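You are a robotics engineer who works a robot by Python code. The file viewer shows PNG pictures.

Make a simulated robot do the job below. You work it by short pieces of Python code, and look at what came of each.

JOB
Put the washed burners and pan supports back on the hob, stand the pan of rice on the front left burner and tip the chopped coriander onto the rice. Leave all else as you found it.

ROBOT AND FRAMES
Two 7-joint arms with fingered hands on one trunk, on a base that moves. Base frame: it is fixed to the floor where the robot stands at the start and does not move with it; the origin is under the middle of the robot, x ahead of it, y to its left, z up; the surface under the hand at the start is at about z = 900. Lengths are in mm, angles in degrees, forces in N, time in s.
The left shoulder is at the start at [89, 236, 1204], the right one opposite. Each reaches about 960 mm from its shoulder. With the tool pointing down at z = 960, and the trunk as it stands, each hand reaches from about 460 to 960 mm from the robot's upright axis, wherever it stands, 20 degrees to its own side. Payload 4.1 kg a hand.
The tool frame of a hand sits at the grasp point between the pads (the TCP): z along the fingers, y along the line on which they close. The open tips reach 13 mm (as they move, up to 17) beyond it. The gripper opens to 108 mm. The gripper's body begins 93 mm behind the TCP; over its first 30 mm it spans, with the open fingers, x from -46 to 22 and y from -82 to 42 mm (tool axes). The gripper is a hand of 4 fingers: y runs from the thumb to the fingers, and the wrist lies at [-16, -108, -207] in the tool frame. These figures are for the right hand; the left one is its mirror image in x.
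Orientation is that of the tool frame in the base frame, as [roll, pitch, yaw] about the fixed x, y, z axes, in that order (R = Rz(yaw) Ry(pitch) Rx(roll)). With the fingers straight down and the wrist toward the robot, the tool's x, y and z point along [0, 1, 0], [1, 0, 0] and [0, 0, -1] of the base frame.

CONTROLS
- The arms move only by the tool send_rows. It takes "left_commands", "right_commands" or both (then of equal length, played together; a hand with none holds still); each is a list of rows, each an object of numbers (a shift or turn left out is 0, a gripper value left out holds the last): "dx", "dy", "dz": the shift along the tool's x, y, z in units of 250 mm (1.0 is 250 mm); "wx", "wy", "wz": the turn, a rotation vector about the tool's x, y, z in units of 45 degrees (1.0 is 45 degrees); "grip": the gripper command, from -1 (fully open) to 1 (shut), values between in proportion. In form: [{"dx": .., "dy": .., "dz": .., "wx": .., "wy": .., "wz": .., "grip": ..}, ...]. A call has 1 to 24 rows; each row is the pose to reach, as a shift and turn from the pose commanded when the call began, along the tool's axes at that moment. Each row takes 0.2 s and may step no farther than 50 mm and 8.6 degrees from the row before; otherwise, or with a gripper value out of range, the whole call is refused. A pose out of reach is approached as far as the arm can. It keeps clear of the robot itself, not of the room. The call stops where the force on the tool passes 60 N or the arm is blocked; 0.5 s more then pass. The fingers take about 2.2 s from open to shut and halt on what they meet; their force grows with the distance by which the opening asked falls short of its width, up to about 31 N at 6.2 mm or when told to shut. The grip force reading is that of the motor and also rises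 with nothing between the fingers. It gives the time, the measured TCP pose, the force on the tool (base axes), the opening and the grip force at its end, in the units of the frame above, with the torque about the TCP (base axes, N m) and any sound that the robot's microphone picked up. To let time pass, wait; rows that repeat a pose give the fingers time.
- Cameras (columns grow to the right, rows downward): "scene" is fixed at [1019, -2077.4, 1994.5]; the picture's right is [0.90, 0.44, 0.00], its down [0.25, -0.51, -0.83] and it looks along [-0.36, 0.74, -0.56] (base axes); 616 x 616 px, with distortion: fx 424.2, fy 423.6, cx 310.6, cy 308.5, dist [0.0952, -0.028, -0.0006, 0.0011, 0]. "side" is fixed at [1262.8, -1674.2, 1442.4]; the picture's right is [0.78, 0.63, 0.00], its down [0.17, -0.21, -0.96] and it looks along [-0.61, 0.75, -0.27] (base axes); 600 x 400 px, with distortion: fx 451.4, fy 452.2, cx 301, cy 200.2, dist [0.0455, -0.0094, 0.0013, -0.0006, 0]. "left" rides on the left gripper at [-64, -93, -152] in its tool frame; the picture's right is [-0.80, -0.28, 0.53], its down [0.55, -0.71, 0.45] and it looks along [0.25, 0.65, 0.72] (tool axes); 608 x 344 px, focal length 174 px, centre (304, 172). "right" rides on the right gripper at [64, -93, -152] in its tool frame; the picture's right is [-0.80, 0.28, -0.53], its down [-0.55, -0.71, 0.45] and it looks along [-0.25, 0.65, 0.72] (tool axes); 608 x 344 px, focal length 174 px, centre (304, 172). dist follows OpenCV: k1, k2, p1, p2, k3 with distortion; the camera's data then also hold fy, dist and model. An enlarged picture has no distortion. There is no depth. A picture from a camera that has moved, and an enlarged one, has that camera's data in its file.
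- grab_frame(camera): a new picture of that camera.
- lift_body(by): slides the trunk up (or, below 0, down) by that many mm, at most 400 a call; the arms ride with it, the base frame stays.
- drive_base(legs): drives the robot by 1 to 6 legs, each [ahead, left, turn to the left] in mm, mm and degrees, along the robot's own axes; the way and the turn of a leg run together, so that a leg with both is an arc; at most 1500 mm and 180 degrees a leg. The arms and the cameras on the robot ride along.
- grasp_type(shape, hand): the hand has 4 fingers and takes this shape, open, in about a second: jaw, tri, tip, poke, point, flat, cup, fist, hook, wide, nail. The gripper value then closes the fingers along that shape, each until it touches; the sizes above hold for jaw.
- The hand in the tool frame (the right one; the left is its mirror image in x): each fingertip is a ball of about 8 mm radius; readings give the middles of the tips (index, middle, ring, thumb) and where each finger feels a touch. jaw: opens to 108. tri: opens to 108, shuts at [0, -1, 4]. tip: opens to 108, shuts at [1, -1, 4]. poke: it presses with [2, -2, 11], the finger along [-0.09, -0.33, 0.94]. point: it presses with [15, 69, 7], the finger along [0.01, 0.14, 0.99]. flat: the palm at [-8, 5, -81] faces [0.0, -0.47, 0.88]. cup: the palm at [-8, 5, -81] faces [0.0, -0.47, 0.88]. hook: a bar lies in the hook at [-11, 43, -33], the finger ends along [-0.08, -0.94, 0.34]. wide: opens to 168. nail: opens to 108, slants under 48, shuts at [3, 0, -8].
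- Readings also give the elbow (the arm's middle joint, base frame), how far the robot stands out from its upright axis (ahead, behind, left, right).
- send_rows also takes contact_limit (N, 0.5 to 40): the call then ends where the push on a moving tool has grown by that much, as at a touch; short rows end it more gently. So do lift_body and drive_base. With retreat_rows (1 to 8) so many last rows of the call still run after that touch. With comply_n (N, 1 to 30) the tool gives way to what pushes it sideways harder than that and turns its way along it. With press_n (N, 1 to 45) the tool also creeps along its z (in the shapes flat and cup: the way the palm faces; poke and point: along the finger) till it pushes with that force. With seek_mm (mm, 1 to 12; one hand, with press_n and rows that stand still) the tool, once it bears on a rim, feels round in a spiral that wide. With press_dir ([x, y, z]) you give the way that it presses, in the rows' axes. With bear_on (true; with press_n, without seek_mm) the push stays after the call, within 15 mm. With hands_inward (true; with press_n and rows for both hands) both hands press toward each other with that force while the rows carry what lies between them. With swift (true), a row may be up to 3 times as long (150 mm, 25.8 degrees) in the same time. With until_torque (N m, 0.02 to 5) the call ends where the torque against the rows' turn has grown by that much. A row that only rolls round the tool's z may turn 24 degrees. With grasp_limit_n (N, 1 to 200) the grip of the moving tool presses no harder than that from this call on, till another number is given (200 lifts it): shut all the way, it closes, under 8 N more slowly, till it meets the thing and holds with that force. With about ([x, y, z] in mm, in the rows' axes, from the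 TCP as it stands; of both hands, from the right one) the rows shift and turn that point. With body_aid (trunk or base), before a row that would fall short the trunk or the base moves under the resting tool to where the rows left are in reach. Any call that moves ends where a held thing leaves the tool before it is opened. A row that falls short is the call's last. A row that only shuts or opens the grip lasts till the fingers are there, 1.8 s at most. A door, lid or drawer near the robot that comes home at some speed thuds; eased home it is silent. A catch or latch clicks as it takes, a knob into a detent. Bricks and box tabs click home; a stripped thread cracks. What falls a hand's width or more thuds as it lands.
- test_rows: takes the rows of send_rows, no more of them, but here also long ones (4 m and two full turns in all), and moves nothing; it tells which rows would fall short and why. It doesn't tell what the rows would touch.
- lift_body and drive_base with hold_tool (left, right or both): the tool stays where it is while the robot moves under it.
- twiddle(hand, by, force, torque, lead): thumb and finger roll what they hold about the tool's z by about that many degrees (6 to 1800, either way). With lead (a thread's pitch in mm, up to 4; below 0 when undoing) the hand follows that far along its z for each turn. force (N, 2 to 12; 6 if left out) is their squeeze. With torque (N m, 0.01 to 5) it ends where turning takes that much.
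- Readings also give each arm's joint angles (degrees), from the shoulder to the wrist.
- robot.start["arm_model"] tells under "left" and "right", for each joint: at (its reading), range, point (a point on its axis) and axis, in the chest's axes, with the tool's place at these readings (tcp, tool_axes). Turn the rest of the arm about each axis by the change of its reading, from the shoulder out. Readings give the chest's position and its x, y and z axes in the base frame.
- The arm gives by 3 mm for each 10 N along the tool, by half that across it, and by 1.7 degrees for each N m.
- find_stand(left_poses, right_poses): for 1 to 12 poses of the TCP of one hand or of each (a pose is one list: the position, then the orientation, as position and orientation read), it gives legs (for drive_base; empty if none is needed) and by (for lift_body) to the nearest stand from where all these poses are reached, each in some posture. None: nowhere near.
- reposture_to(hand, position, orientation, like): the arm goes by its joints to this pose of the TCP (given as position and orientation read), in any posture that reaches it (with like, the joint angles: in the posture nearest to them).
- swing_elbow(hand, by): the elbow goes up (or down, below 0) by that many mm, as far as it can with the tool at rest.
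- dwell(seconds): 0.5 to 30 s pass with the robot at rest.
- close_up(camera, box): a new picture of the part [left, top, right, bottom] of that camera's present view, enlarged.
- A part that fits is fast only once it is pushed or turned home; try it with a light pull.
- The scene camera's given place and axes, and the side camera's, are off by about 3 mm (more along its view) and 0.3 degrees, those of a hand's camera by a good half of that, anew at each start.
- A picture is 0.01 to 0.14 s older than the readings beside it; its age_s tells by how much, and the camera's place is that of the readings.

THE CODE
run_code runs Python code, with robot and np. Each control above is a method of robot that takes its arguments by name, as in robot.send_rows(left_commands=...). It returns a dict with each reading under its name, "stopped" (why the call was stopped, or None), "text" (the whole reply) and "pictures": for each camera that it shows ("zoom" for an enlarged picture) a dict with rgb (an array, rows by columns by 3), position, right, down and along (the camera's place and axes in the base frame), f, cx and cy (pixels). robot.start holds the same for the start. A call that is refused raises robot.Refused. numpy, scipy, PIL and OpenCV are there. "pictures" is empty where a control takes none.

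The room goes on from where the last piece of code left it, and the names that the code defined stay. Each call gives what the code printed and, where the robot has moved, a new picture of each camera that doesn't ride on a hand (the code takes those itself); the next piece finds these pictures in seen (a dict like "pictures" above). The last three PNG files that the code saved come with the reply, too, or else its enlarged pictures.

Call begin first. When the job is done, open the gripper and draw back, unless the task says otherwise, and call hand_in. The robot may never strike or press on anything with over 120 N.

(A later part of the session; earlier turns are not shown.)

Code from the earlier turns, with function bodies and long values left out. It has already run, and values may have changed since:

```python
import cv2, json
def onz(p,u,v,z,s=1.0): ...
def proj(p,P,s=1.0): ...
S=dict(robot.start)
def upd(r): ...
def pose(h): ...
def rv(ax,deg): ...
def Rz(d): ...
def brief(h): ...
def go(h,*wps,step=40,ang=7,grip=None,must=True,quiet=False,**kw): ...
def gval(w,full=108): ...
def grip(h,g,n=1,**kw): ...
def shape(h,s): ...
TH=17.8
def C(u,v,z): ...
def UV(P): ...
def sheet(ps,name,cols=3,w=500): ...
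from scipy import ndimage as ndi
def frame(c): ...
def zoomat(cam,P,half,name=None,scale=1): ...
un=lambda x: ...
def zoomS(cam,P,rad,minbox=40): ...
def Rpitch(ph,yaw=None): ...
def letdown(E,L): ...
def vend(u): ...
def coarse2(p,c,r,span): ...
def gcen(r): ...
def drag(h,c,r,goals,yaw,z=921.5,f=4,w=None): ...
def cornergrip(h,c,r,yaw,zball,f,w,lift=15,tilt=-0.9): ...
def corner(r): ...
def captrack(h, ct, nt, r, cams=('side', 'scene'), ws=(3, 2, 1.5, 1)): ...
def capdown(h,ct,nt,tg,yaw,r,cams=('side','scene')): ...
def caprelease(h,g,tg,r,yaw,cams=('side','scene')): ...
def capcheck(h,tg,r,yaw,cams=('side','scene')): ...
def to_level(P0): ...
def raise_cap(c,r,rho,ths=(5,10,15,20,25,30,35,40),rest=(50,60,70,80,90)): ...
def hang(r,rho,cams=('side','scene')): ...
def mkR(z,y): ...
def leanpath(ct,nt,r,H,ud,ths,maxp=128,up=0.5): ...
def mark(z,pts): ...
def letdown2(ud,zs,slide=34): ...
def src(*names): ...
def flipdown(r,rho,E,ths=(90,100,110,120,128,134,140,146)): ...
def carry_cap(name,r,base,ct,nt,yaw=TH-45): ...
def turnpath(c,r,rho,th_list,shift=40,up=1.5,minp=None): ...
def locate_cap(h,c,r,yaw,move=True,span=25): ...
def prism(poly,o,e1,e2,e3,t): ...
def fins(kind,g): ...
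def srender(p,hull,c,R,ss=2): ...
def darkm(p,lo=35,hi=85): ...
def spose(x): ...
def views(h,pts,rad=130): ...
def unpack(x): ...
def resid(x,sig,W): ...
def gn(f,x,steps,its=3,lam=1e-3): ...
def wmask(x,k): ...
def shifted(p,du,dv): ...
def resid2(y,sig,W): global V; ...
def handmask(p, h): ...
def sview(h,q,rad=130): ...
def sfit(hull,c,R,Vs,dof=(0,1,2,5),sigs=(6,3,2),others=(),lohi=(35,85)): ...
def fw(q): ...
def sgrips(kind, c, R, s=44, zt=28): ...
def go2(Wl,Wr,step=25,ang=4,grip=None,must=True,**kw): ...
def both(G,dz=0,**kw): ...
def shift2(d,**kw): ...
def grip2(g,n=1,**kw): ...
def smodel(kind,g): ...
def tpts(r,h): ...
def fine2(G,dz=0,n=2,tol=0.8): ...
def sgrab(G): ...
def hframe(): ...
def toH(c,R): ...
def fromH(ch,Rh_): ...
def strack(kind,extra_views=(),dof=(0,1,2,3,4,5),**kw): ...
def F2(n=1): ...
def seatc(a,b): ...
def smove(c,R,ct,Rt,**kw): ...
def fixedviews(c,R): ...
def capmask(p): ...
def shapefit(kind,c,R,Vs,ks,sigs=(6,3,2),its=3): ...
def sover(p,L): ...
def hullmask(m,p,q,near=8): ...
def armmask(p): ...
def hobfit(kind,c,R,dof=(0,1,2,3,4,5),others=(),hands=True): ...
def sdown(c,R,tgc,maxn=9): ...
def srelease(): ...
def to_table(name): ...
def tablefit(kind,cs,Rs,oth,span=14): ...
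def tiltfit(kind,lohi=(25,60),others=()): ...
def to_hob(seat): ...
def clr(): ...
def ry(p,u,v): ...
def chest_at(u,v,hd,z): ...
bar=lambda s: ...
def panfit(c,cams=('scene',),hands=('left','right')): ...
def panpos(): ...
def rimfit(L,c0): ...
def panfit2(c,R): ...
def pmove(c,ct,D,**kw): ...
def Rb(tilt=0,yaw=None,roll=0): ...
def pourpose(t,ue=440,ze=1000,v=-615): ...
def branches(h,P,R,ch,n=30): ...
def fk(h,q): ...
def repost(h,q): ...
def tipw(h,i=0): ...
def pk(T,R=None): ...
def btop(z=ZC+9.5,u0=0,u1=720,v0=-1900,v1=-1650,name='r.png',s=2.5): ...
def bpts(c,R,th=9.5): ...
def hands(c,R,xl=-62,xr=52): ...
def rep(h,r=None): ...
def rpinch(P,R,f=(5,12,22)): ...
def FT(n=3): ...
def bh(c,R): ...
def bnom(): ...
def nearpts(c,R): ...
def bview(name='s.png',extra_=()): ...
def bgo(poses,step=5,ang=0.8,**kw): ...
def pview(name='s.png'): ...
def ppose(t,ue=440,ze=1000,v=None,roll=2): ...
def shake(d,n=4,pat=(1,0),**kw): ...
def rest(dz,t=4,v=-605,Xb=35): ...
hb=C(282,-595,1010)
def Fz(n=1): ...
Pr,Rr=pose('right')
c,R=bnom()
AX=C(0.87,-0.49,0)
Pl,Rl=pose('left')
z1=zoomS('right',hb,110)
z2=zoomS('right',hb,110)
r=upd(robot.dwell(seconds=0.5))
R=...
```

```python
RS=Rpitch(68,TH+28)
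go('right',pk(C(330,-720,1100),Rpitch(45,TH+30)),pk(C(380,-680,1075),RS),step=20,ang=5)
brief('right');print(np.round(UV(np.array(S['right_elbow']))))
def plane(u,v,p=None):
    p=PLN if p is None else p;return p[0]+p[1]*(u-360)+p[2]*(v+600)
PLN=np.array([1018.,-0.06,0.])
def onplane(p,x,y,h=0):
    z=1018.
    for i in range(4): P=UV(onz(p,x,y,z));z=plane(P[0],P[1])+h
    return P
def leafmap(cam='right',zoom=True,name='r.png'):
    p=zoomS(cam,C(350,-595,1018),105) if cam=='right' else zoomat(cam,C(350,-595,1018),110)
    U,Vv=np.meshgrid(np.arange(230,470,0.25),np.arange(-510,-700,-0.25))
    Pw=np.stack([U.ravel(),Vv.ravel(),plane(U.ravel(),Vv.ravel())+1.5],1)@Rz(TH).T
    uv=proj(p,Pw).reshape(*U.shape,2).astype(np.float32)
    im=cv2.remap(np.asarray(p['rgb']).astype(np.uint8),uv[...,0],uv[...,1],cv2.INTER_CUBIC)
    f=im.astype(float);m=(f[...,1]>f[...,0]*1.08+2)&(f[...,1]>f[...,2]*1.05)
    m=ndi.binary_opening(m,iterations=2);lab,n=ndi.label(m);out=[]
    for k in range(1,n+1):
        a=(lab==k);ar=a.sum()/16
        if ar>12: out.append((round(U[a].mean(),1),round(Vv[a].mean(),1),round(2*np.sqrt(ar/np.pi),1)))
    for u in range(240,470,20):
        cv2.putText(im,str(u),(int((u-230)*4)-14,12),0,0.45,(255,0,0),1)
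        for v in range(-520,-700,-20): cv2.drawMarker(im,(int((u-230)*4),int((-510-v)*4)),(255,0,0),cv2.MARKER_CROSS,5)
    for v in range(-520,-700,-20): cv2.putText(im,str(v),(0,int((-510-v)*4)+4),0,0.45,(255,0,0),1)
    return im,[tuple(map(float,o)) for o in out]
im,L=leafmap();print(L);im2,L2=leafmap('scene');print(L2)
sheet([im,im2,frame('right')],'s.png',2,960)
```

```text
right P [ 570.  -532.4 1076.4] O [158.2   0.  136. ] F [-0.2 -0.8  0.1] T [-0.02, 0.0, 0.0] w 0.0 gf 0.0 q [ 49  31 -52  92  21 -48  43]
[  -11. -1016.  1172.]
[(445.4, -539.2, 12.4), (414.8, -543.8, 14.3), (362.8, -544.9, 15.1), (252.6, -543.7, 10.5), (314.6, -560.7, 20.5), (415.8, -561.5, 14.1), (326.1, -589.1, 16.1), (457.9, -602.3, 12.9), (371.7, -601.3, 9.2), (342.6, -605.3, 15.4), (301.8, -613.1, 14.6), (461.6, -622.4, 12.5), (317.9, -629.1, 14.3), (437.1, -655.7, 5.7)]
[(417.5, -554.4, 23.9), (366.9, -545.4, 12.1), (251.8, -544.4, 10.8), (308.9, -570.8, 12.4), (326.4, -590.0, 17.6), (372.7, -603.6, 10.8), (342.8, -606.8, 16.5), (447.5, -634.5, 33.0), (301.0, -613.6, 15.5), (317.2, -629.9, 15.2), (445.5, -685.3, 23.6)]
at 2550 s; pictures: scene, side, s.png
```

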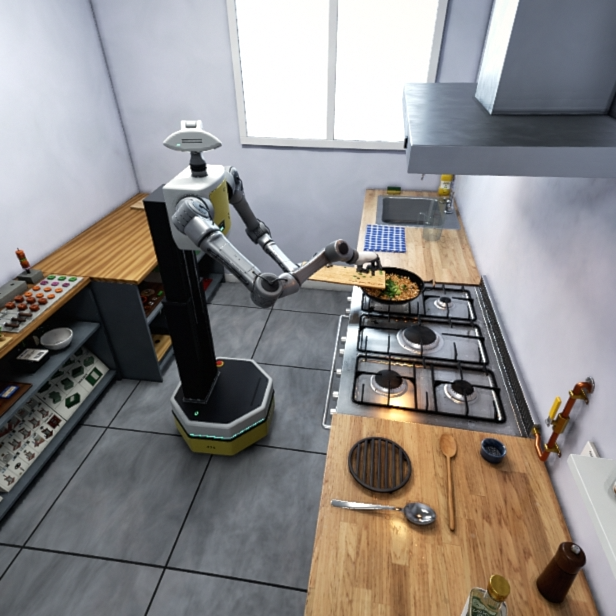

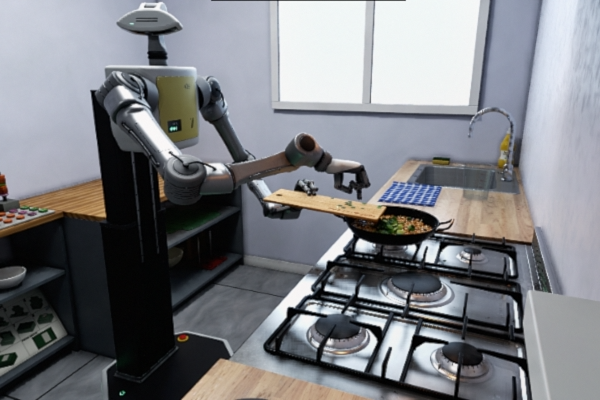

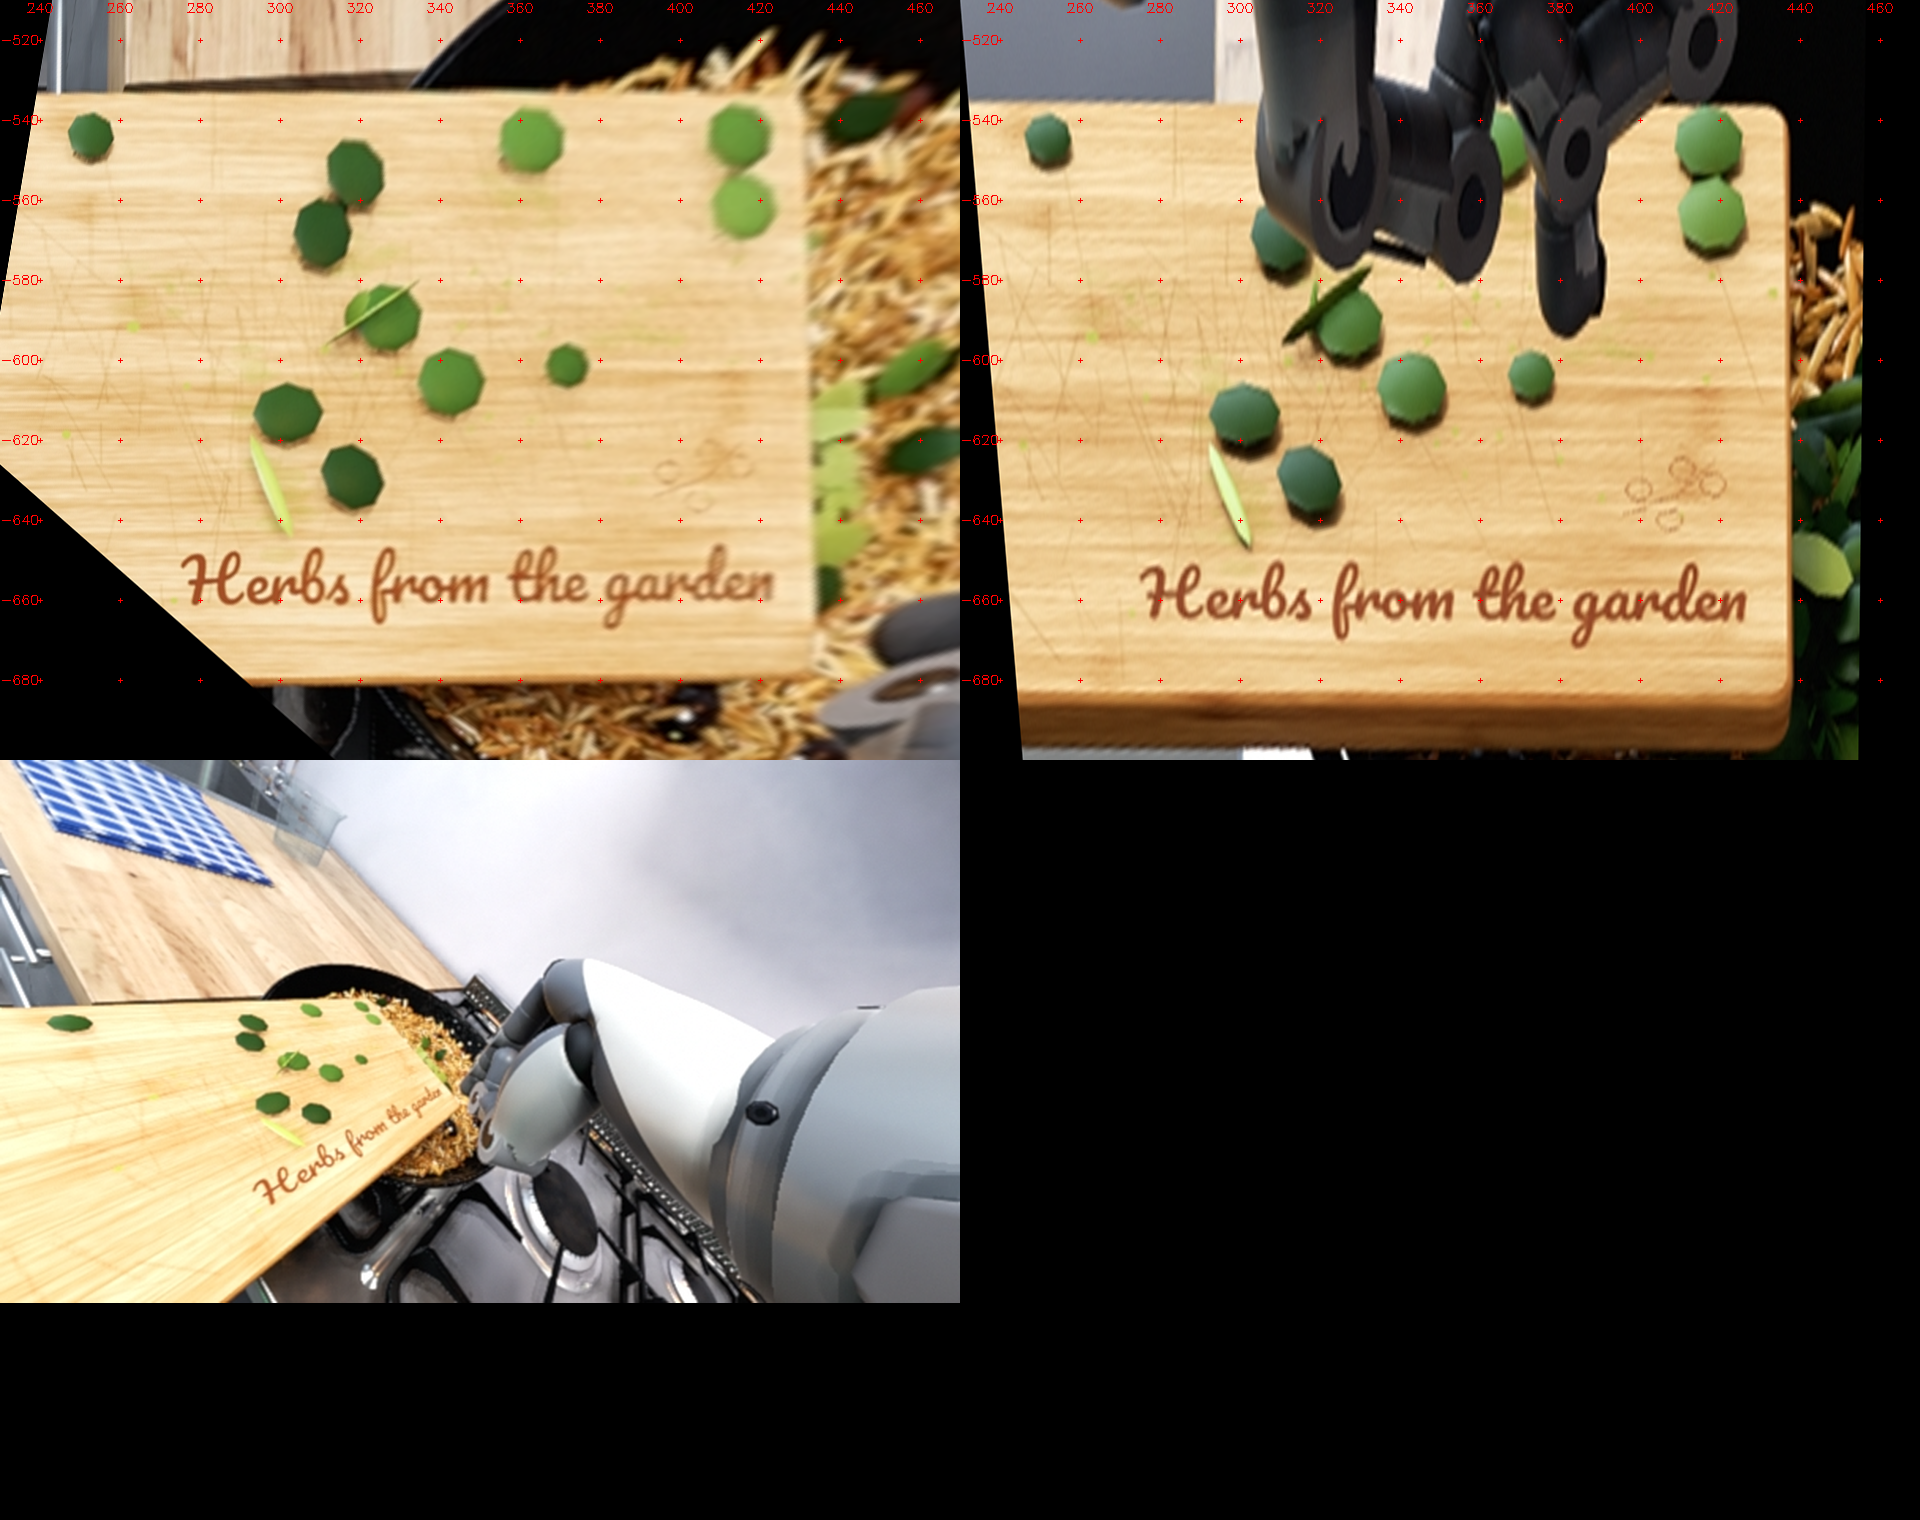

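```python
def tipgo(u,v,z,**kw): return go('right',pk(C(u,v,z),RS),**kw)
def tipfine(u,v,z):
    for i in range(2):
        e=C(u,v,z)-tipw('right')
        if np.linalg.norm(e)<0.9:break
        go('right',(pose('right')[0]+e,RS))
def probe(u,v,h0=4):
    tipgo(u,v,plane(u,v)+8+15,step=15);tipgo(u,v,plane(u,v)+8+h0,step=5);tipfine(u,v,plane(u,v)+8+h0)
    P=pose('right')[0]
    for k in range(1,12):
        r=go('right',(P-[0,0,0.9*k],RS));t=tpts(r,'right')[0]
        if t is not None: break
    T=UV(tipw('right'));print('probe',k,np.round(T,1),'surface',round(T[2]-8,1),'model',round(plane(u,v),1),S['right_contact_force']);return T
T=probe(396,-562.5)
z1=zoomS('right',C(410,-565,1015),35)
P=pose('right')[0]
go('right',(P+C(16,0,-1.3),RS),step=1.5);z2=zoomS('right',C(415,-565,1015),35);rep('right')
sheet([z1,z2,zoomat('side',C(410,-565,1015),50)],'s.png',2,950)
```

```text
probe 11 [ 394.2 -563.8 1020.5] surface 1012.5 model 1015.8 [0.1, 0.9, 0.3]
right [ 409.4 -566.  1021.3] w 0.0 gf 0.1 F [-0.  -0.5  0.9] T [-0. -0. -0.] tips [[409.1, -563.5, 1018.6], [394.8, -586.1, 1066.7], [388.9, -569.4, 1060.6]] touch [[410.0, -562.0, 1012.0], None, None, None]
at 2566 s; pictures: scene, side, s.png
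```

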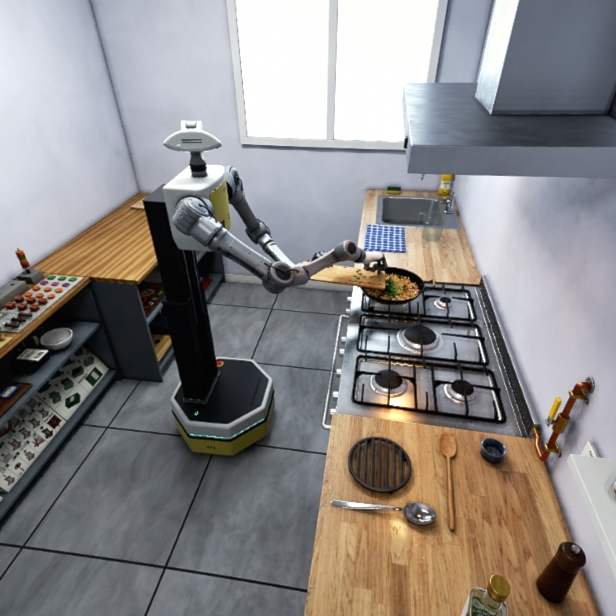

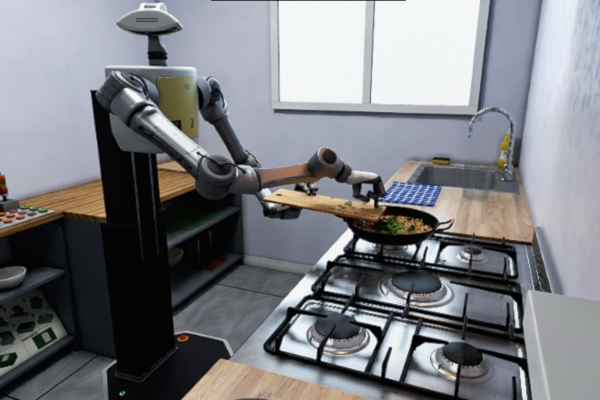

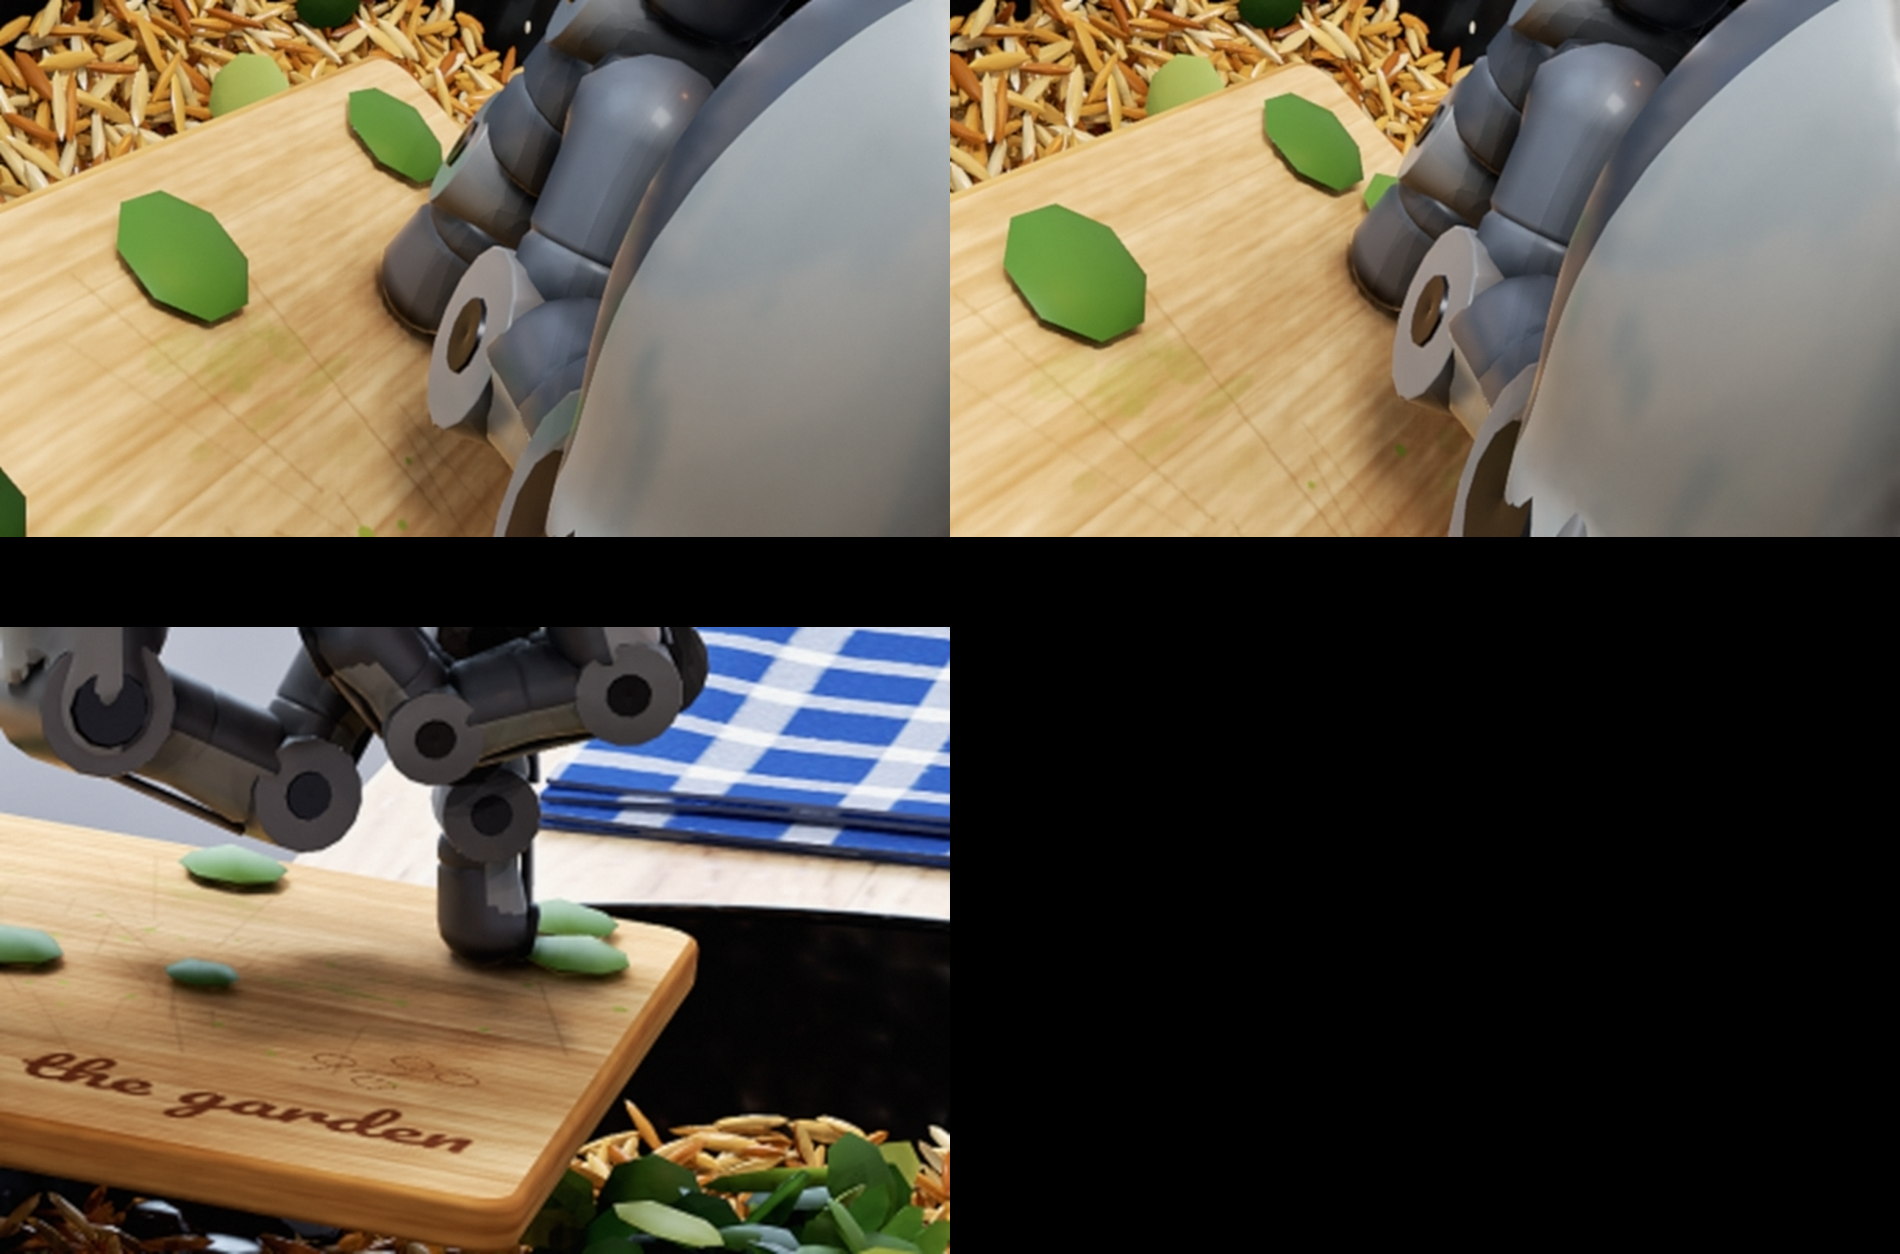

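```python
P=pose('right')[0]
go('right',(P+C(23,0,-0.8),RS),step=2)
P=pose('right')[0];go('right',(P+C(0,0,18),RS),step=5)
tipgo(380,-680,1070,step=20)
PLN=np.array([1017.3,-0.068,0.])
im,L=leafmap();print(L)
sheet([im,zoomat('side',C(440,-585,1000),90)],'s.png',2,960)
```

```text
[(445.9, -538.0, 13.0), (413.2, -543.0, 14.2), (361.4, -544.4, 15.0), (251.7, -542.4, 10.4), (313.7, -559.4, 20.4), (438.1, -580.4, 12.2), (325.5, -587.5, 16.2), (371.3, -599.8, 9.1), (458.4, -601.6, 13.0), (342.3, -603.5, 15.3), (301.5, -611.1, 14.6), (461.8, -621.9, 12.5), (317.9, -627.2, 14.3), (437.8, -655.5, 4.2)]
at 2572 s; pictures: scene, side, s.png
```

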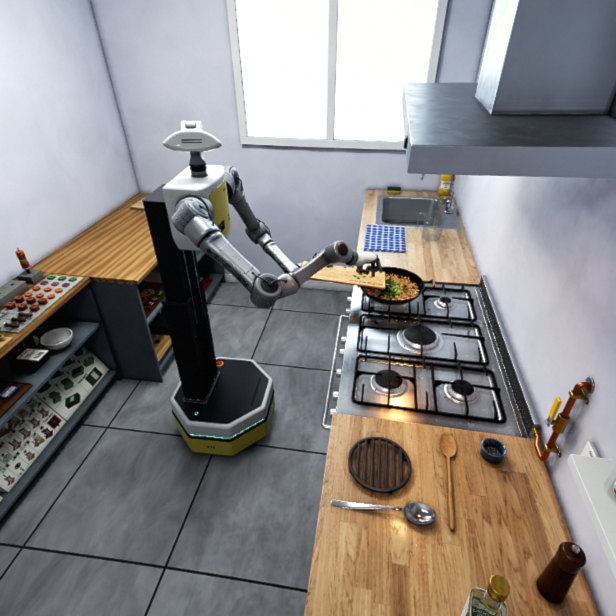

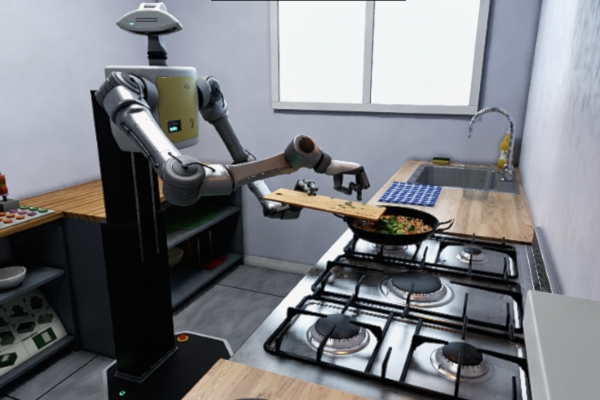

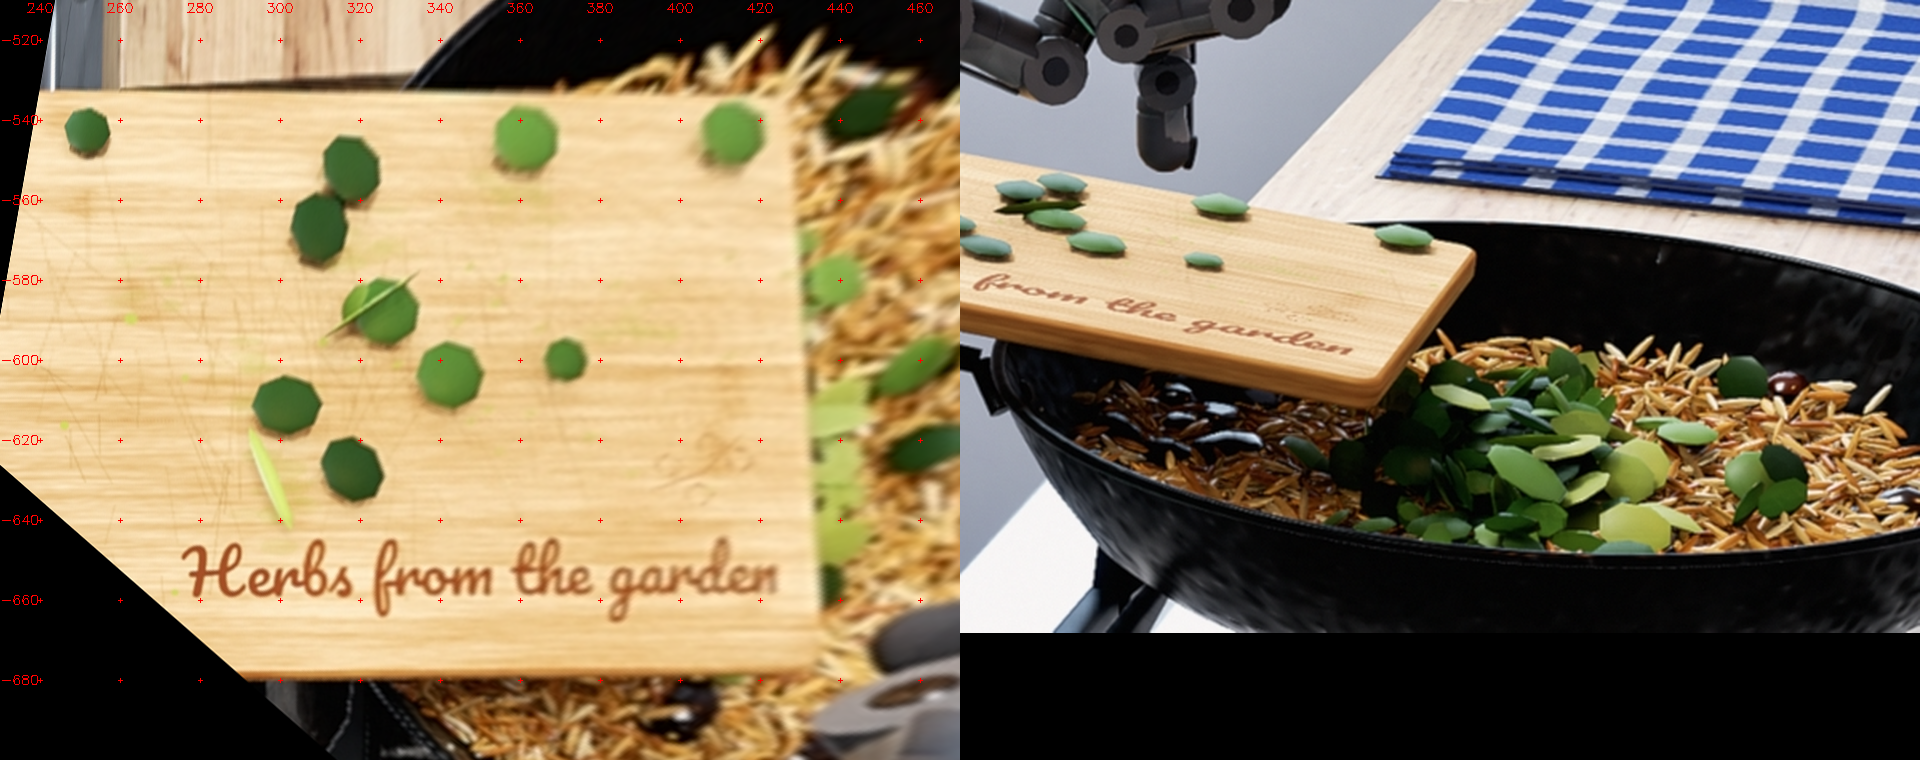

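```python
PLN=np.array([1016.,-0.088,-0.03])
RV=RS.copy();RS=Rpitch(70,TH+12)
def view():
    go('right',pk(C(380,-680,1070),RV),step=25,ang=6);im,L=leafmap();return im,[l for l in L if l[0]<428 and -682<l[1]<-528]
def stroke(p0,p1,h=8.2,step=3):
    p0=np.array(p0,float);p1=np.array(p1,float)
    tipgo(*p0,plane(*p0)+32,step=25,ang=6);tipgo(*p0,plane(*p0)+h+7,step=8);tipfine(*p0,plane(*p0)+h+7)
    P=pose('right')[0];T=tipw('right');off=P-T
    go('right',(C(*p0,plane(*p0)+h)+off,RS),(C(*p1,plane(*p1)+h)+off,RS),step=step)
    r=upd(robot.dwell(seconds=0.5));T=UV(tipw('right'));print('end',np.round(T,1),'h',round(T[2]-plane(T[0],T[1]),1),'F',S['right_mean force'][2],tpts(r,'right')[0] is not None)
    go('right',(pose('right')[0]+C(-2,0,22),RS),step=8)
im,L=view();print(L)
stroke((397,-543),(434,-549))
stroke((354,-600.5),(395,-600))
im1,L=view();print(L)
sheet([im,im1],'s.png',2,960)
```

```text
[(420.5, -539.7, 15.3), (365.4, -543.0, 15.8), (252.5, -544.8, 10.7), (315.4, -560.4, 21.1), (326.6, -589.6, 16.6), (373.3, -601.2, 9.5), (343.2, -605.8, 15.7), (301.6, -614.3, 14.8), (317.7, -630.3, 14.4)]
end [ 436.  -548.2 1017. ] h 9.3 F 0.62 True
end [ 392.8 -598.9 1021.9] h 8.8 F 0.21 False
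[(367.0, -539.8, 16.2), (252.2, -542.0, 11.0), (315.6, -558.2, 21.5), (326.3, -588.1, 16.8), (342.0, -603.2, 15.9), (400.7, -600.4, 9.3), (300.7, -613.5, 14.9), (316.4, -629.6, 14.5)]
at 2593 s; pictures: scene, side, s.png
```

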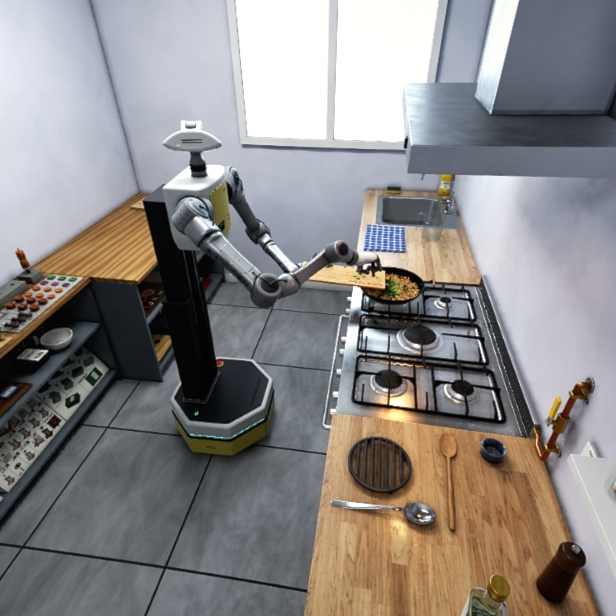

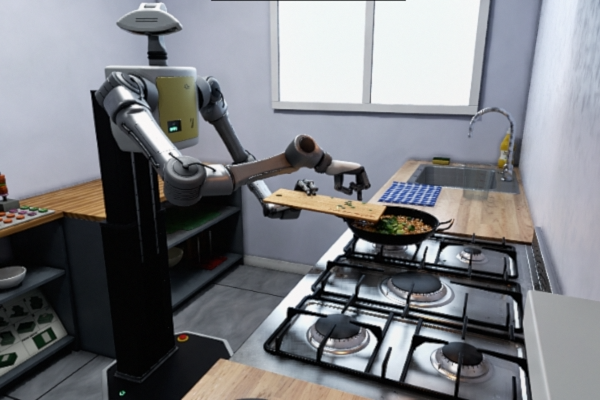

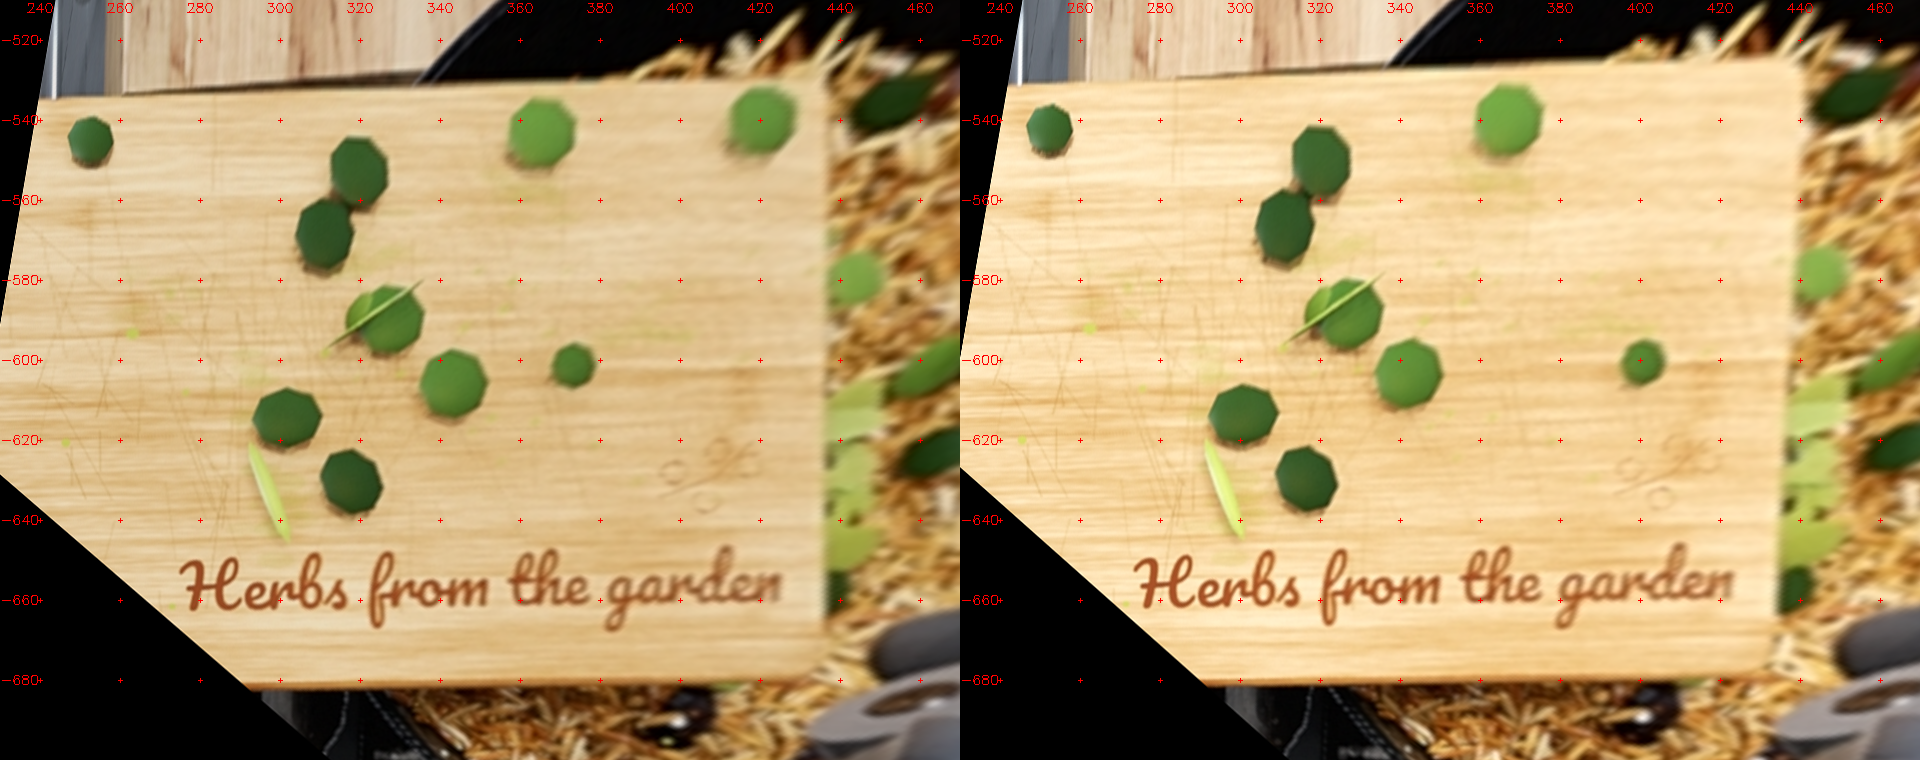

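```python
PLN=np.array([1016.8,-0.08,-0.012])
ims=[]
def wipe(n):
    global L
    for i in range(n):
        im,L=view();ims.append(im)
        L_=[l for l in L if l[0]>275]
        if not L_: print('none left');break
        u,v,d=max(L_,key=lambda l:l[0]);print('leaf',u,v,d,'of',len(L))
        tgt=np.array([445,np.clip(v,-635,-565)]);dv=tgt-[u,v];dv/=np.linalg.norm(dv)
        p0=np.array([u,v])-dv*(min(d,17)/2+11);ln=min((433-p0[0])/dv[0],85)
        stroke(p0,p0+dv*ln,h=8.0)
wipe(4)
im,L=view();print(L)
sheet(ims[-3:]+[im],'s.png',2,900);FT(1)
```

```text
leaf 399.4 -601.0 9.2 of 8
end [ 435.  -602.  1017.5] h 6.7 F 0.38 False
leaf 361.7 -543.1 15.4 of 7
end [ 426.6 -560.9 1020.1] h 9.1 F 0.01 False
leaf 426.9 -543.7 15.1 of 7
end [ 432.8 -552.  1018.7] h 8.3 F 0.25 False
leaf 340.5 -602.8 15.5 of 6
end [ 407.  -600.8 1020. ] h 7.0 F 0.28 False
[(251.4, -543.1, 10.8), (314.3, -559.4, 21.1), (326.4, -588.2, 16.8), (415.4, -606.0, 14.9), (300.5, -613.4, 14.8), (316.6, -629.5, 14.5)]
left [ 179.4 -551.4 1024. ] F [-0.15, 0.33, -0.2] T [0.047, -0.099, 0.005] gf 30.0 w 0.4
right [ 379.2 -684.5 1073.9] F [0.05, 0.36, -0.08] T [0.016, 0.0, 0.0] gf 0.0 w 0.0
at 2648 s; pictures: scene, side, s.png
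```

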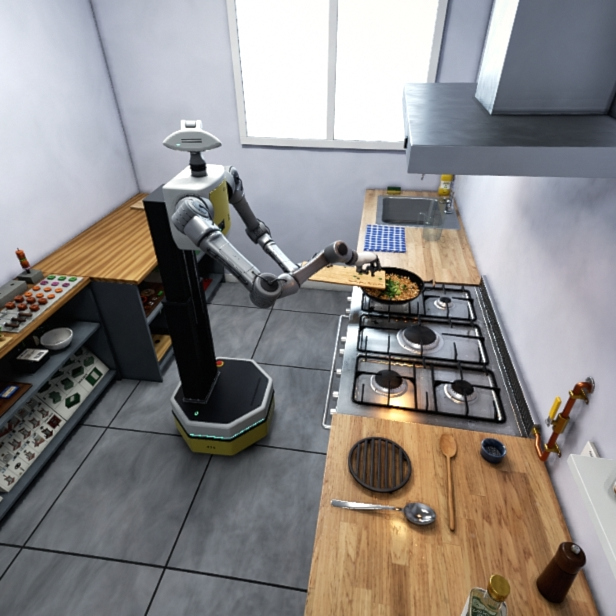

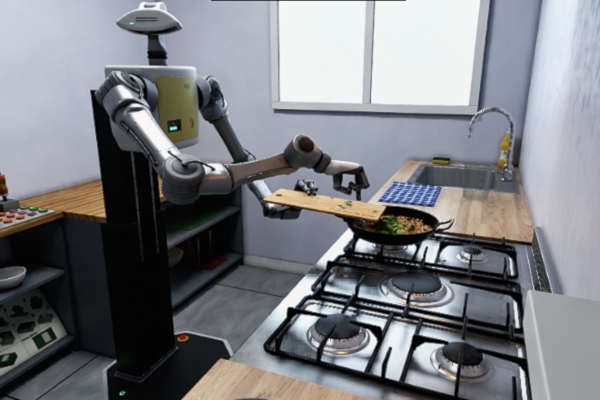

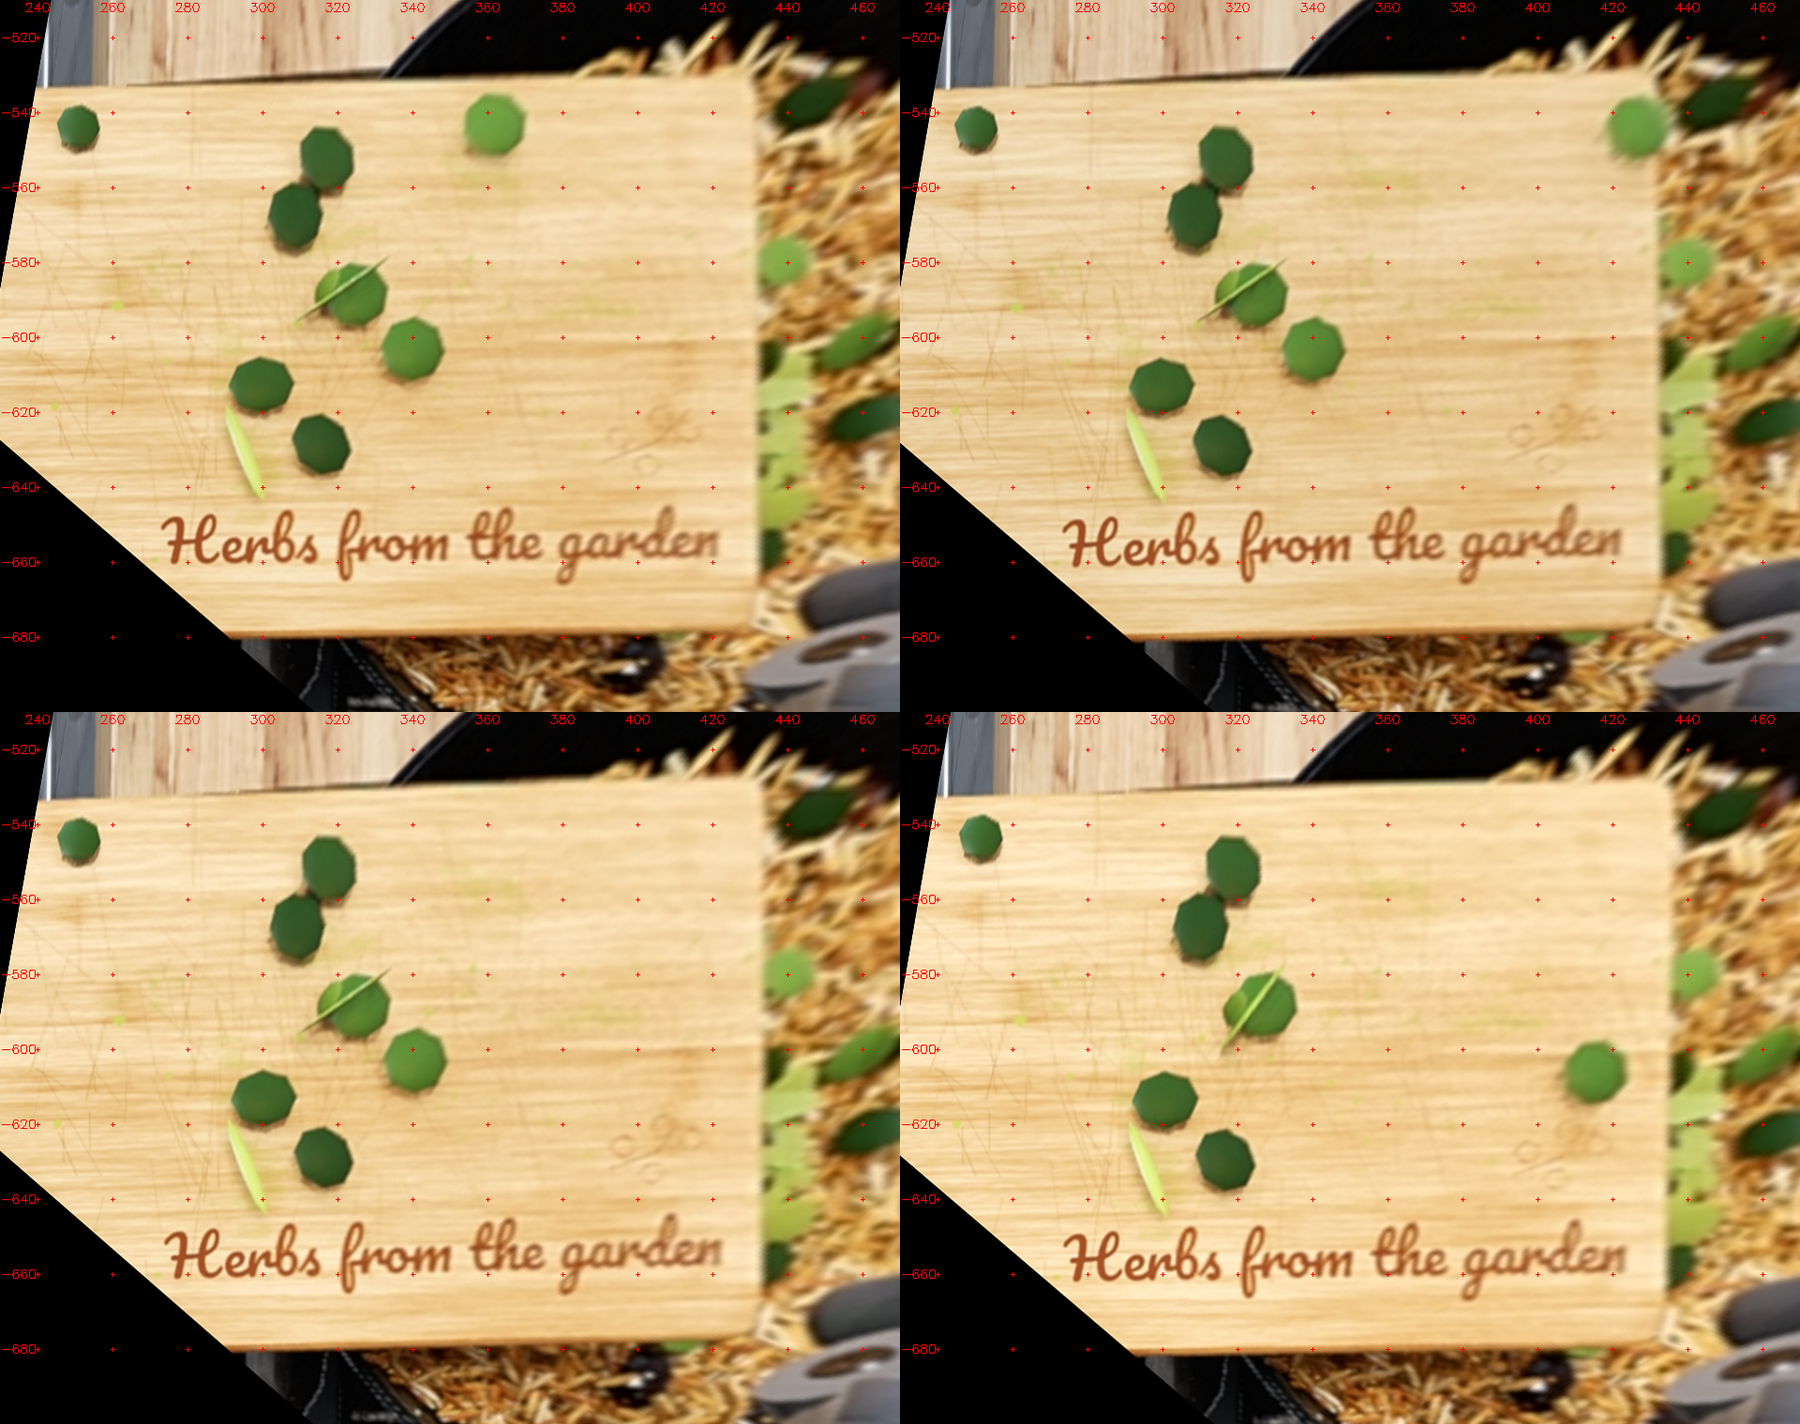

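```python
stroke((396,-606),(434,-606),h=8.0)
stroke((303,-589),(434,-592),h=8.0,step=4)
stroke((290,-567),(434,-578),h=8.0,step=4)
im0,L=view();print(L)
stroke((298,-549),(400,-566),h=8.0,step=4)
stroke((281,-613),(434,-613),h=8.0,step=4)
stroke((281,-631),(420,-627),h=8.0,step=4)
im,L=view();print(L)
sheet([im0,im],'s.png',2,900);FT(1)
```

```text
end [ 433.8 -606.1 1018.8] h 7.8 F -0.27 False
end [ 434.6 -591.2 1016.6] h 5.9 F 0.49 False
end [ 435.  -578.  1017.1] h 6.6 F 0.46 False
[(252.3, -542.7, 10.8), (319.8, -551.0, 14.6), (301.4, -613.2, 14.9), (317.5, -629.3, 14.4)]
end [ 400.2 -567.5 1023.2] h 10.0 F 0.48 False
end [ 433.9 -612.6 1017.8] h 6.8 F 0.14 False
end [ 419.5 -629.3 1019.8] h 7.4 F 0.29 False
[(252.0, -540.9, 10.8), (412.6, -565.2, 13.3), (426.6, -611.6, 12.7)]
left [ 177.6 -550.2 1024.9] F [-0.42, 0.03, -0.44] T [0.093, -0.119, 0.005] gf 29.7 w 0.7
right [ 379.7 -682.6 1072.2] F [0.07, 0.23, -0.04] T [0.011, -0.014, 0.005] gf 0.1 w 0.0
at 2732 s; pictures: scene, side, s.png
```

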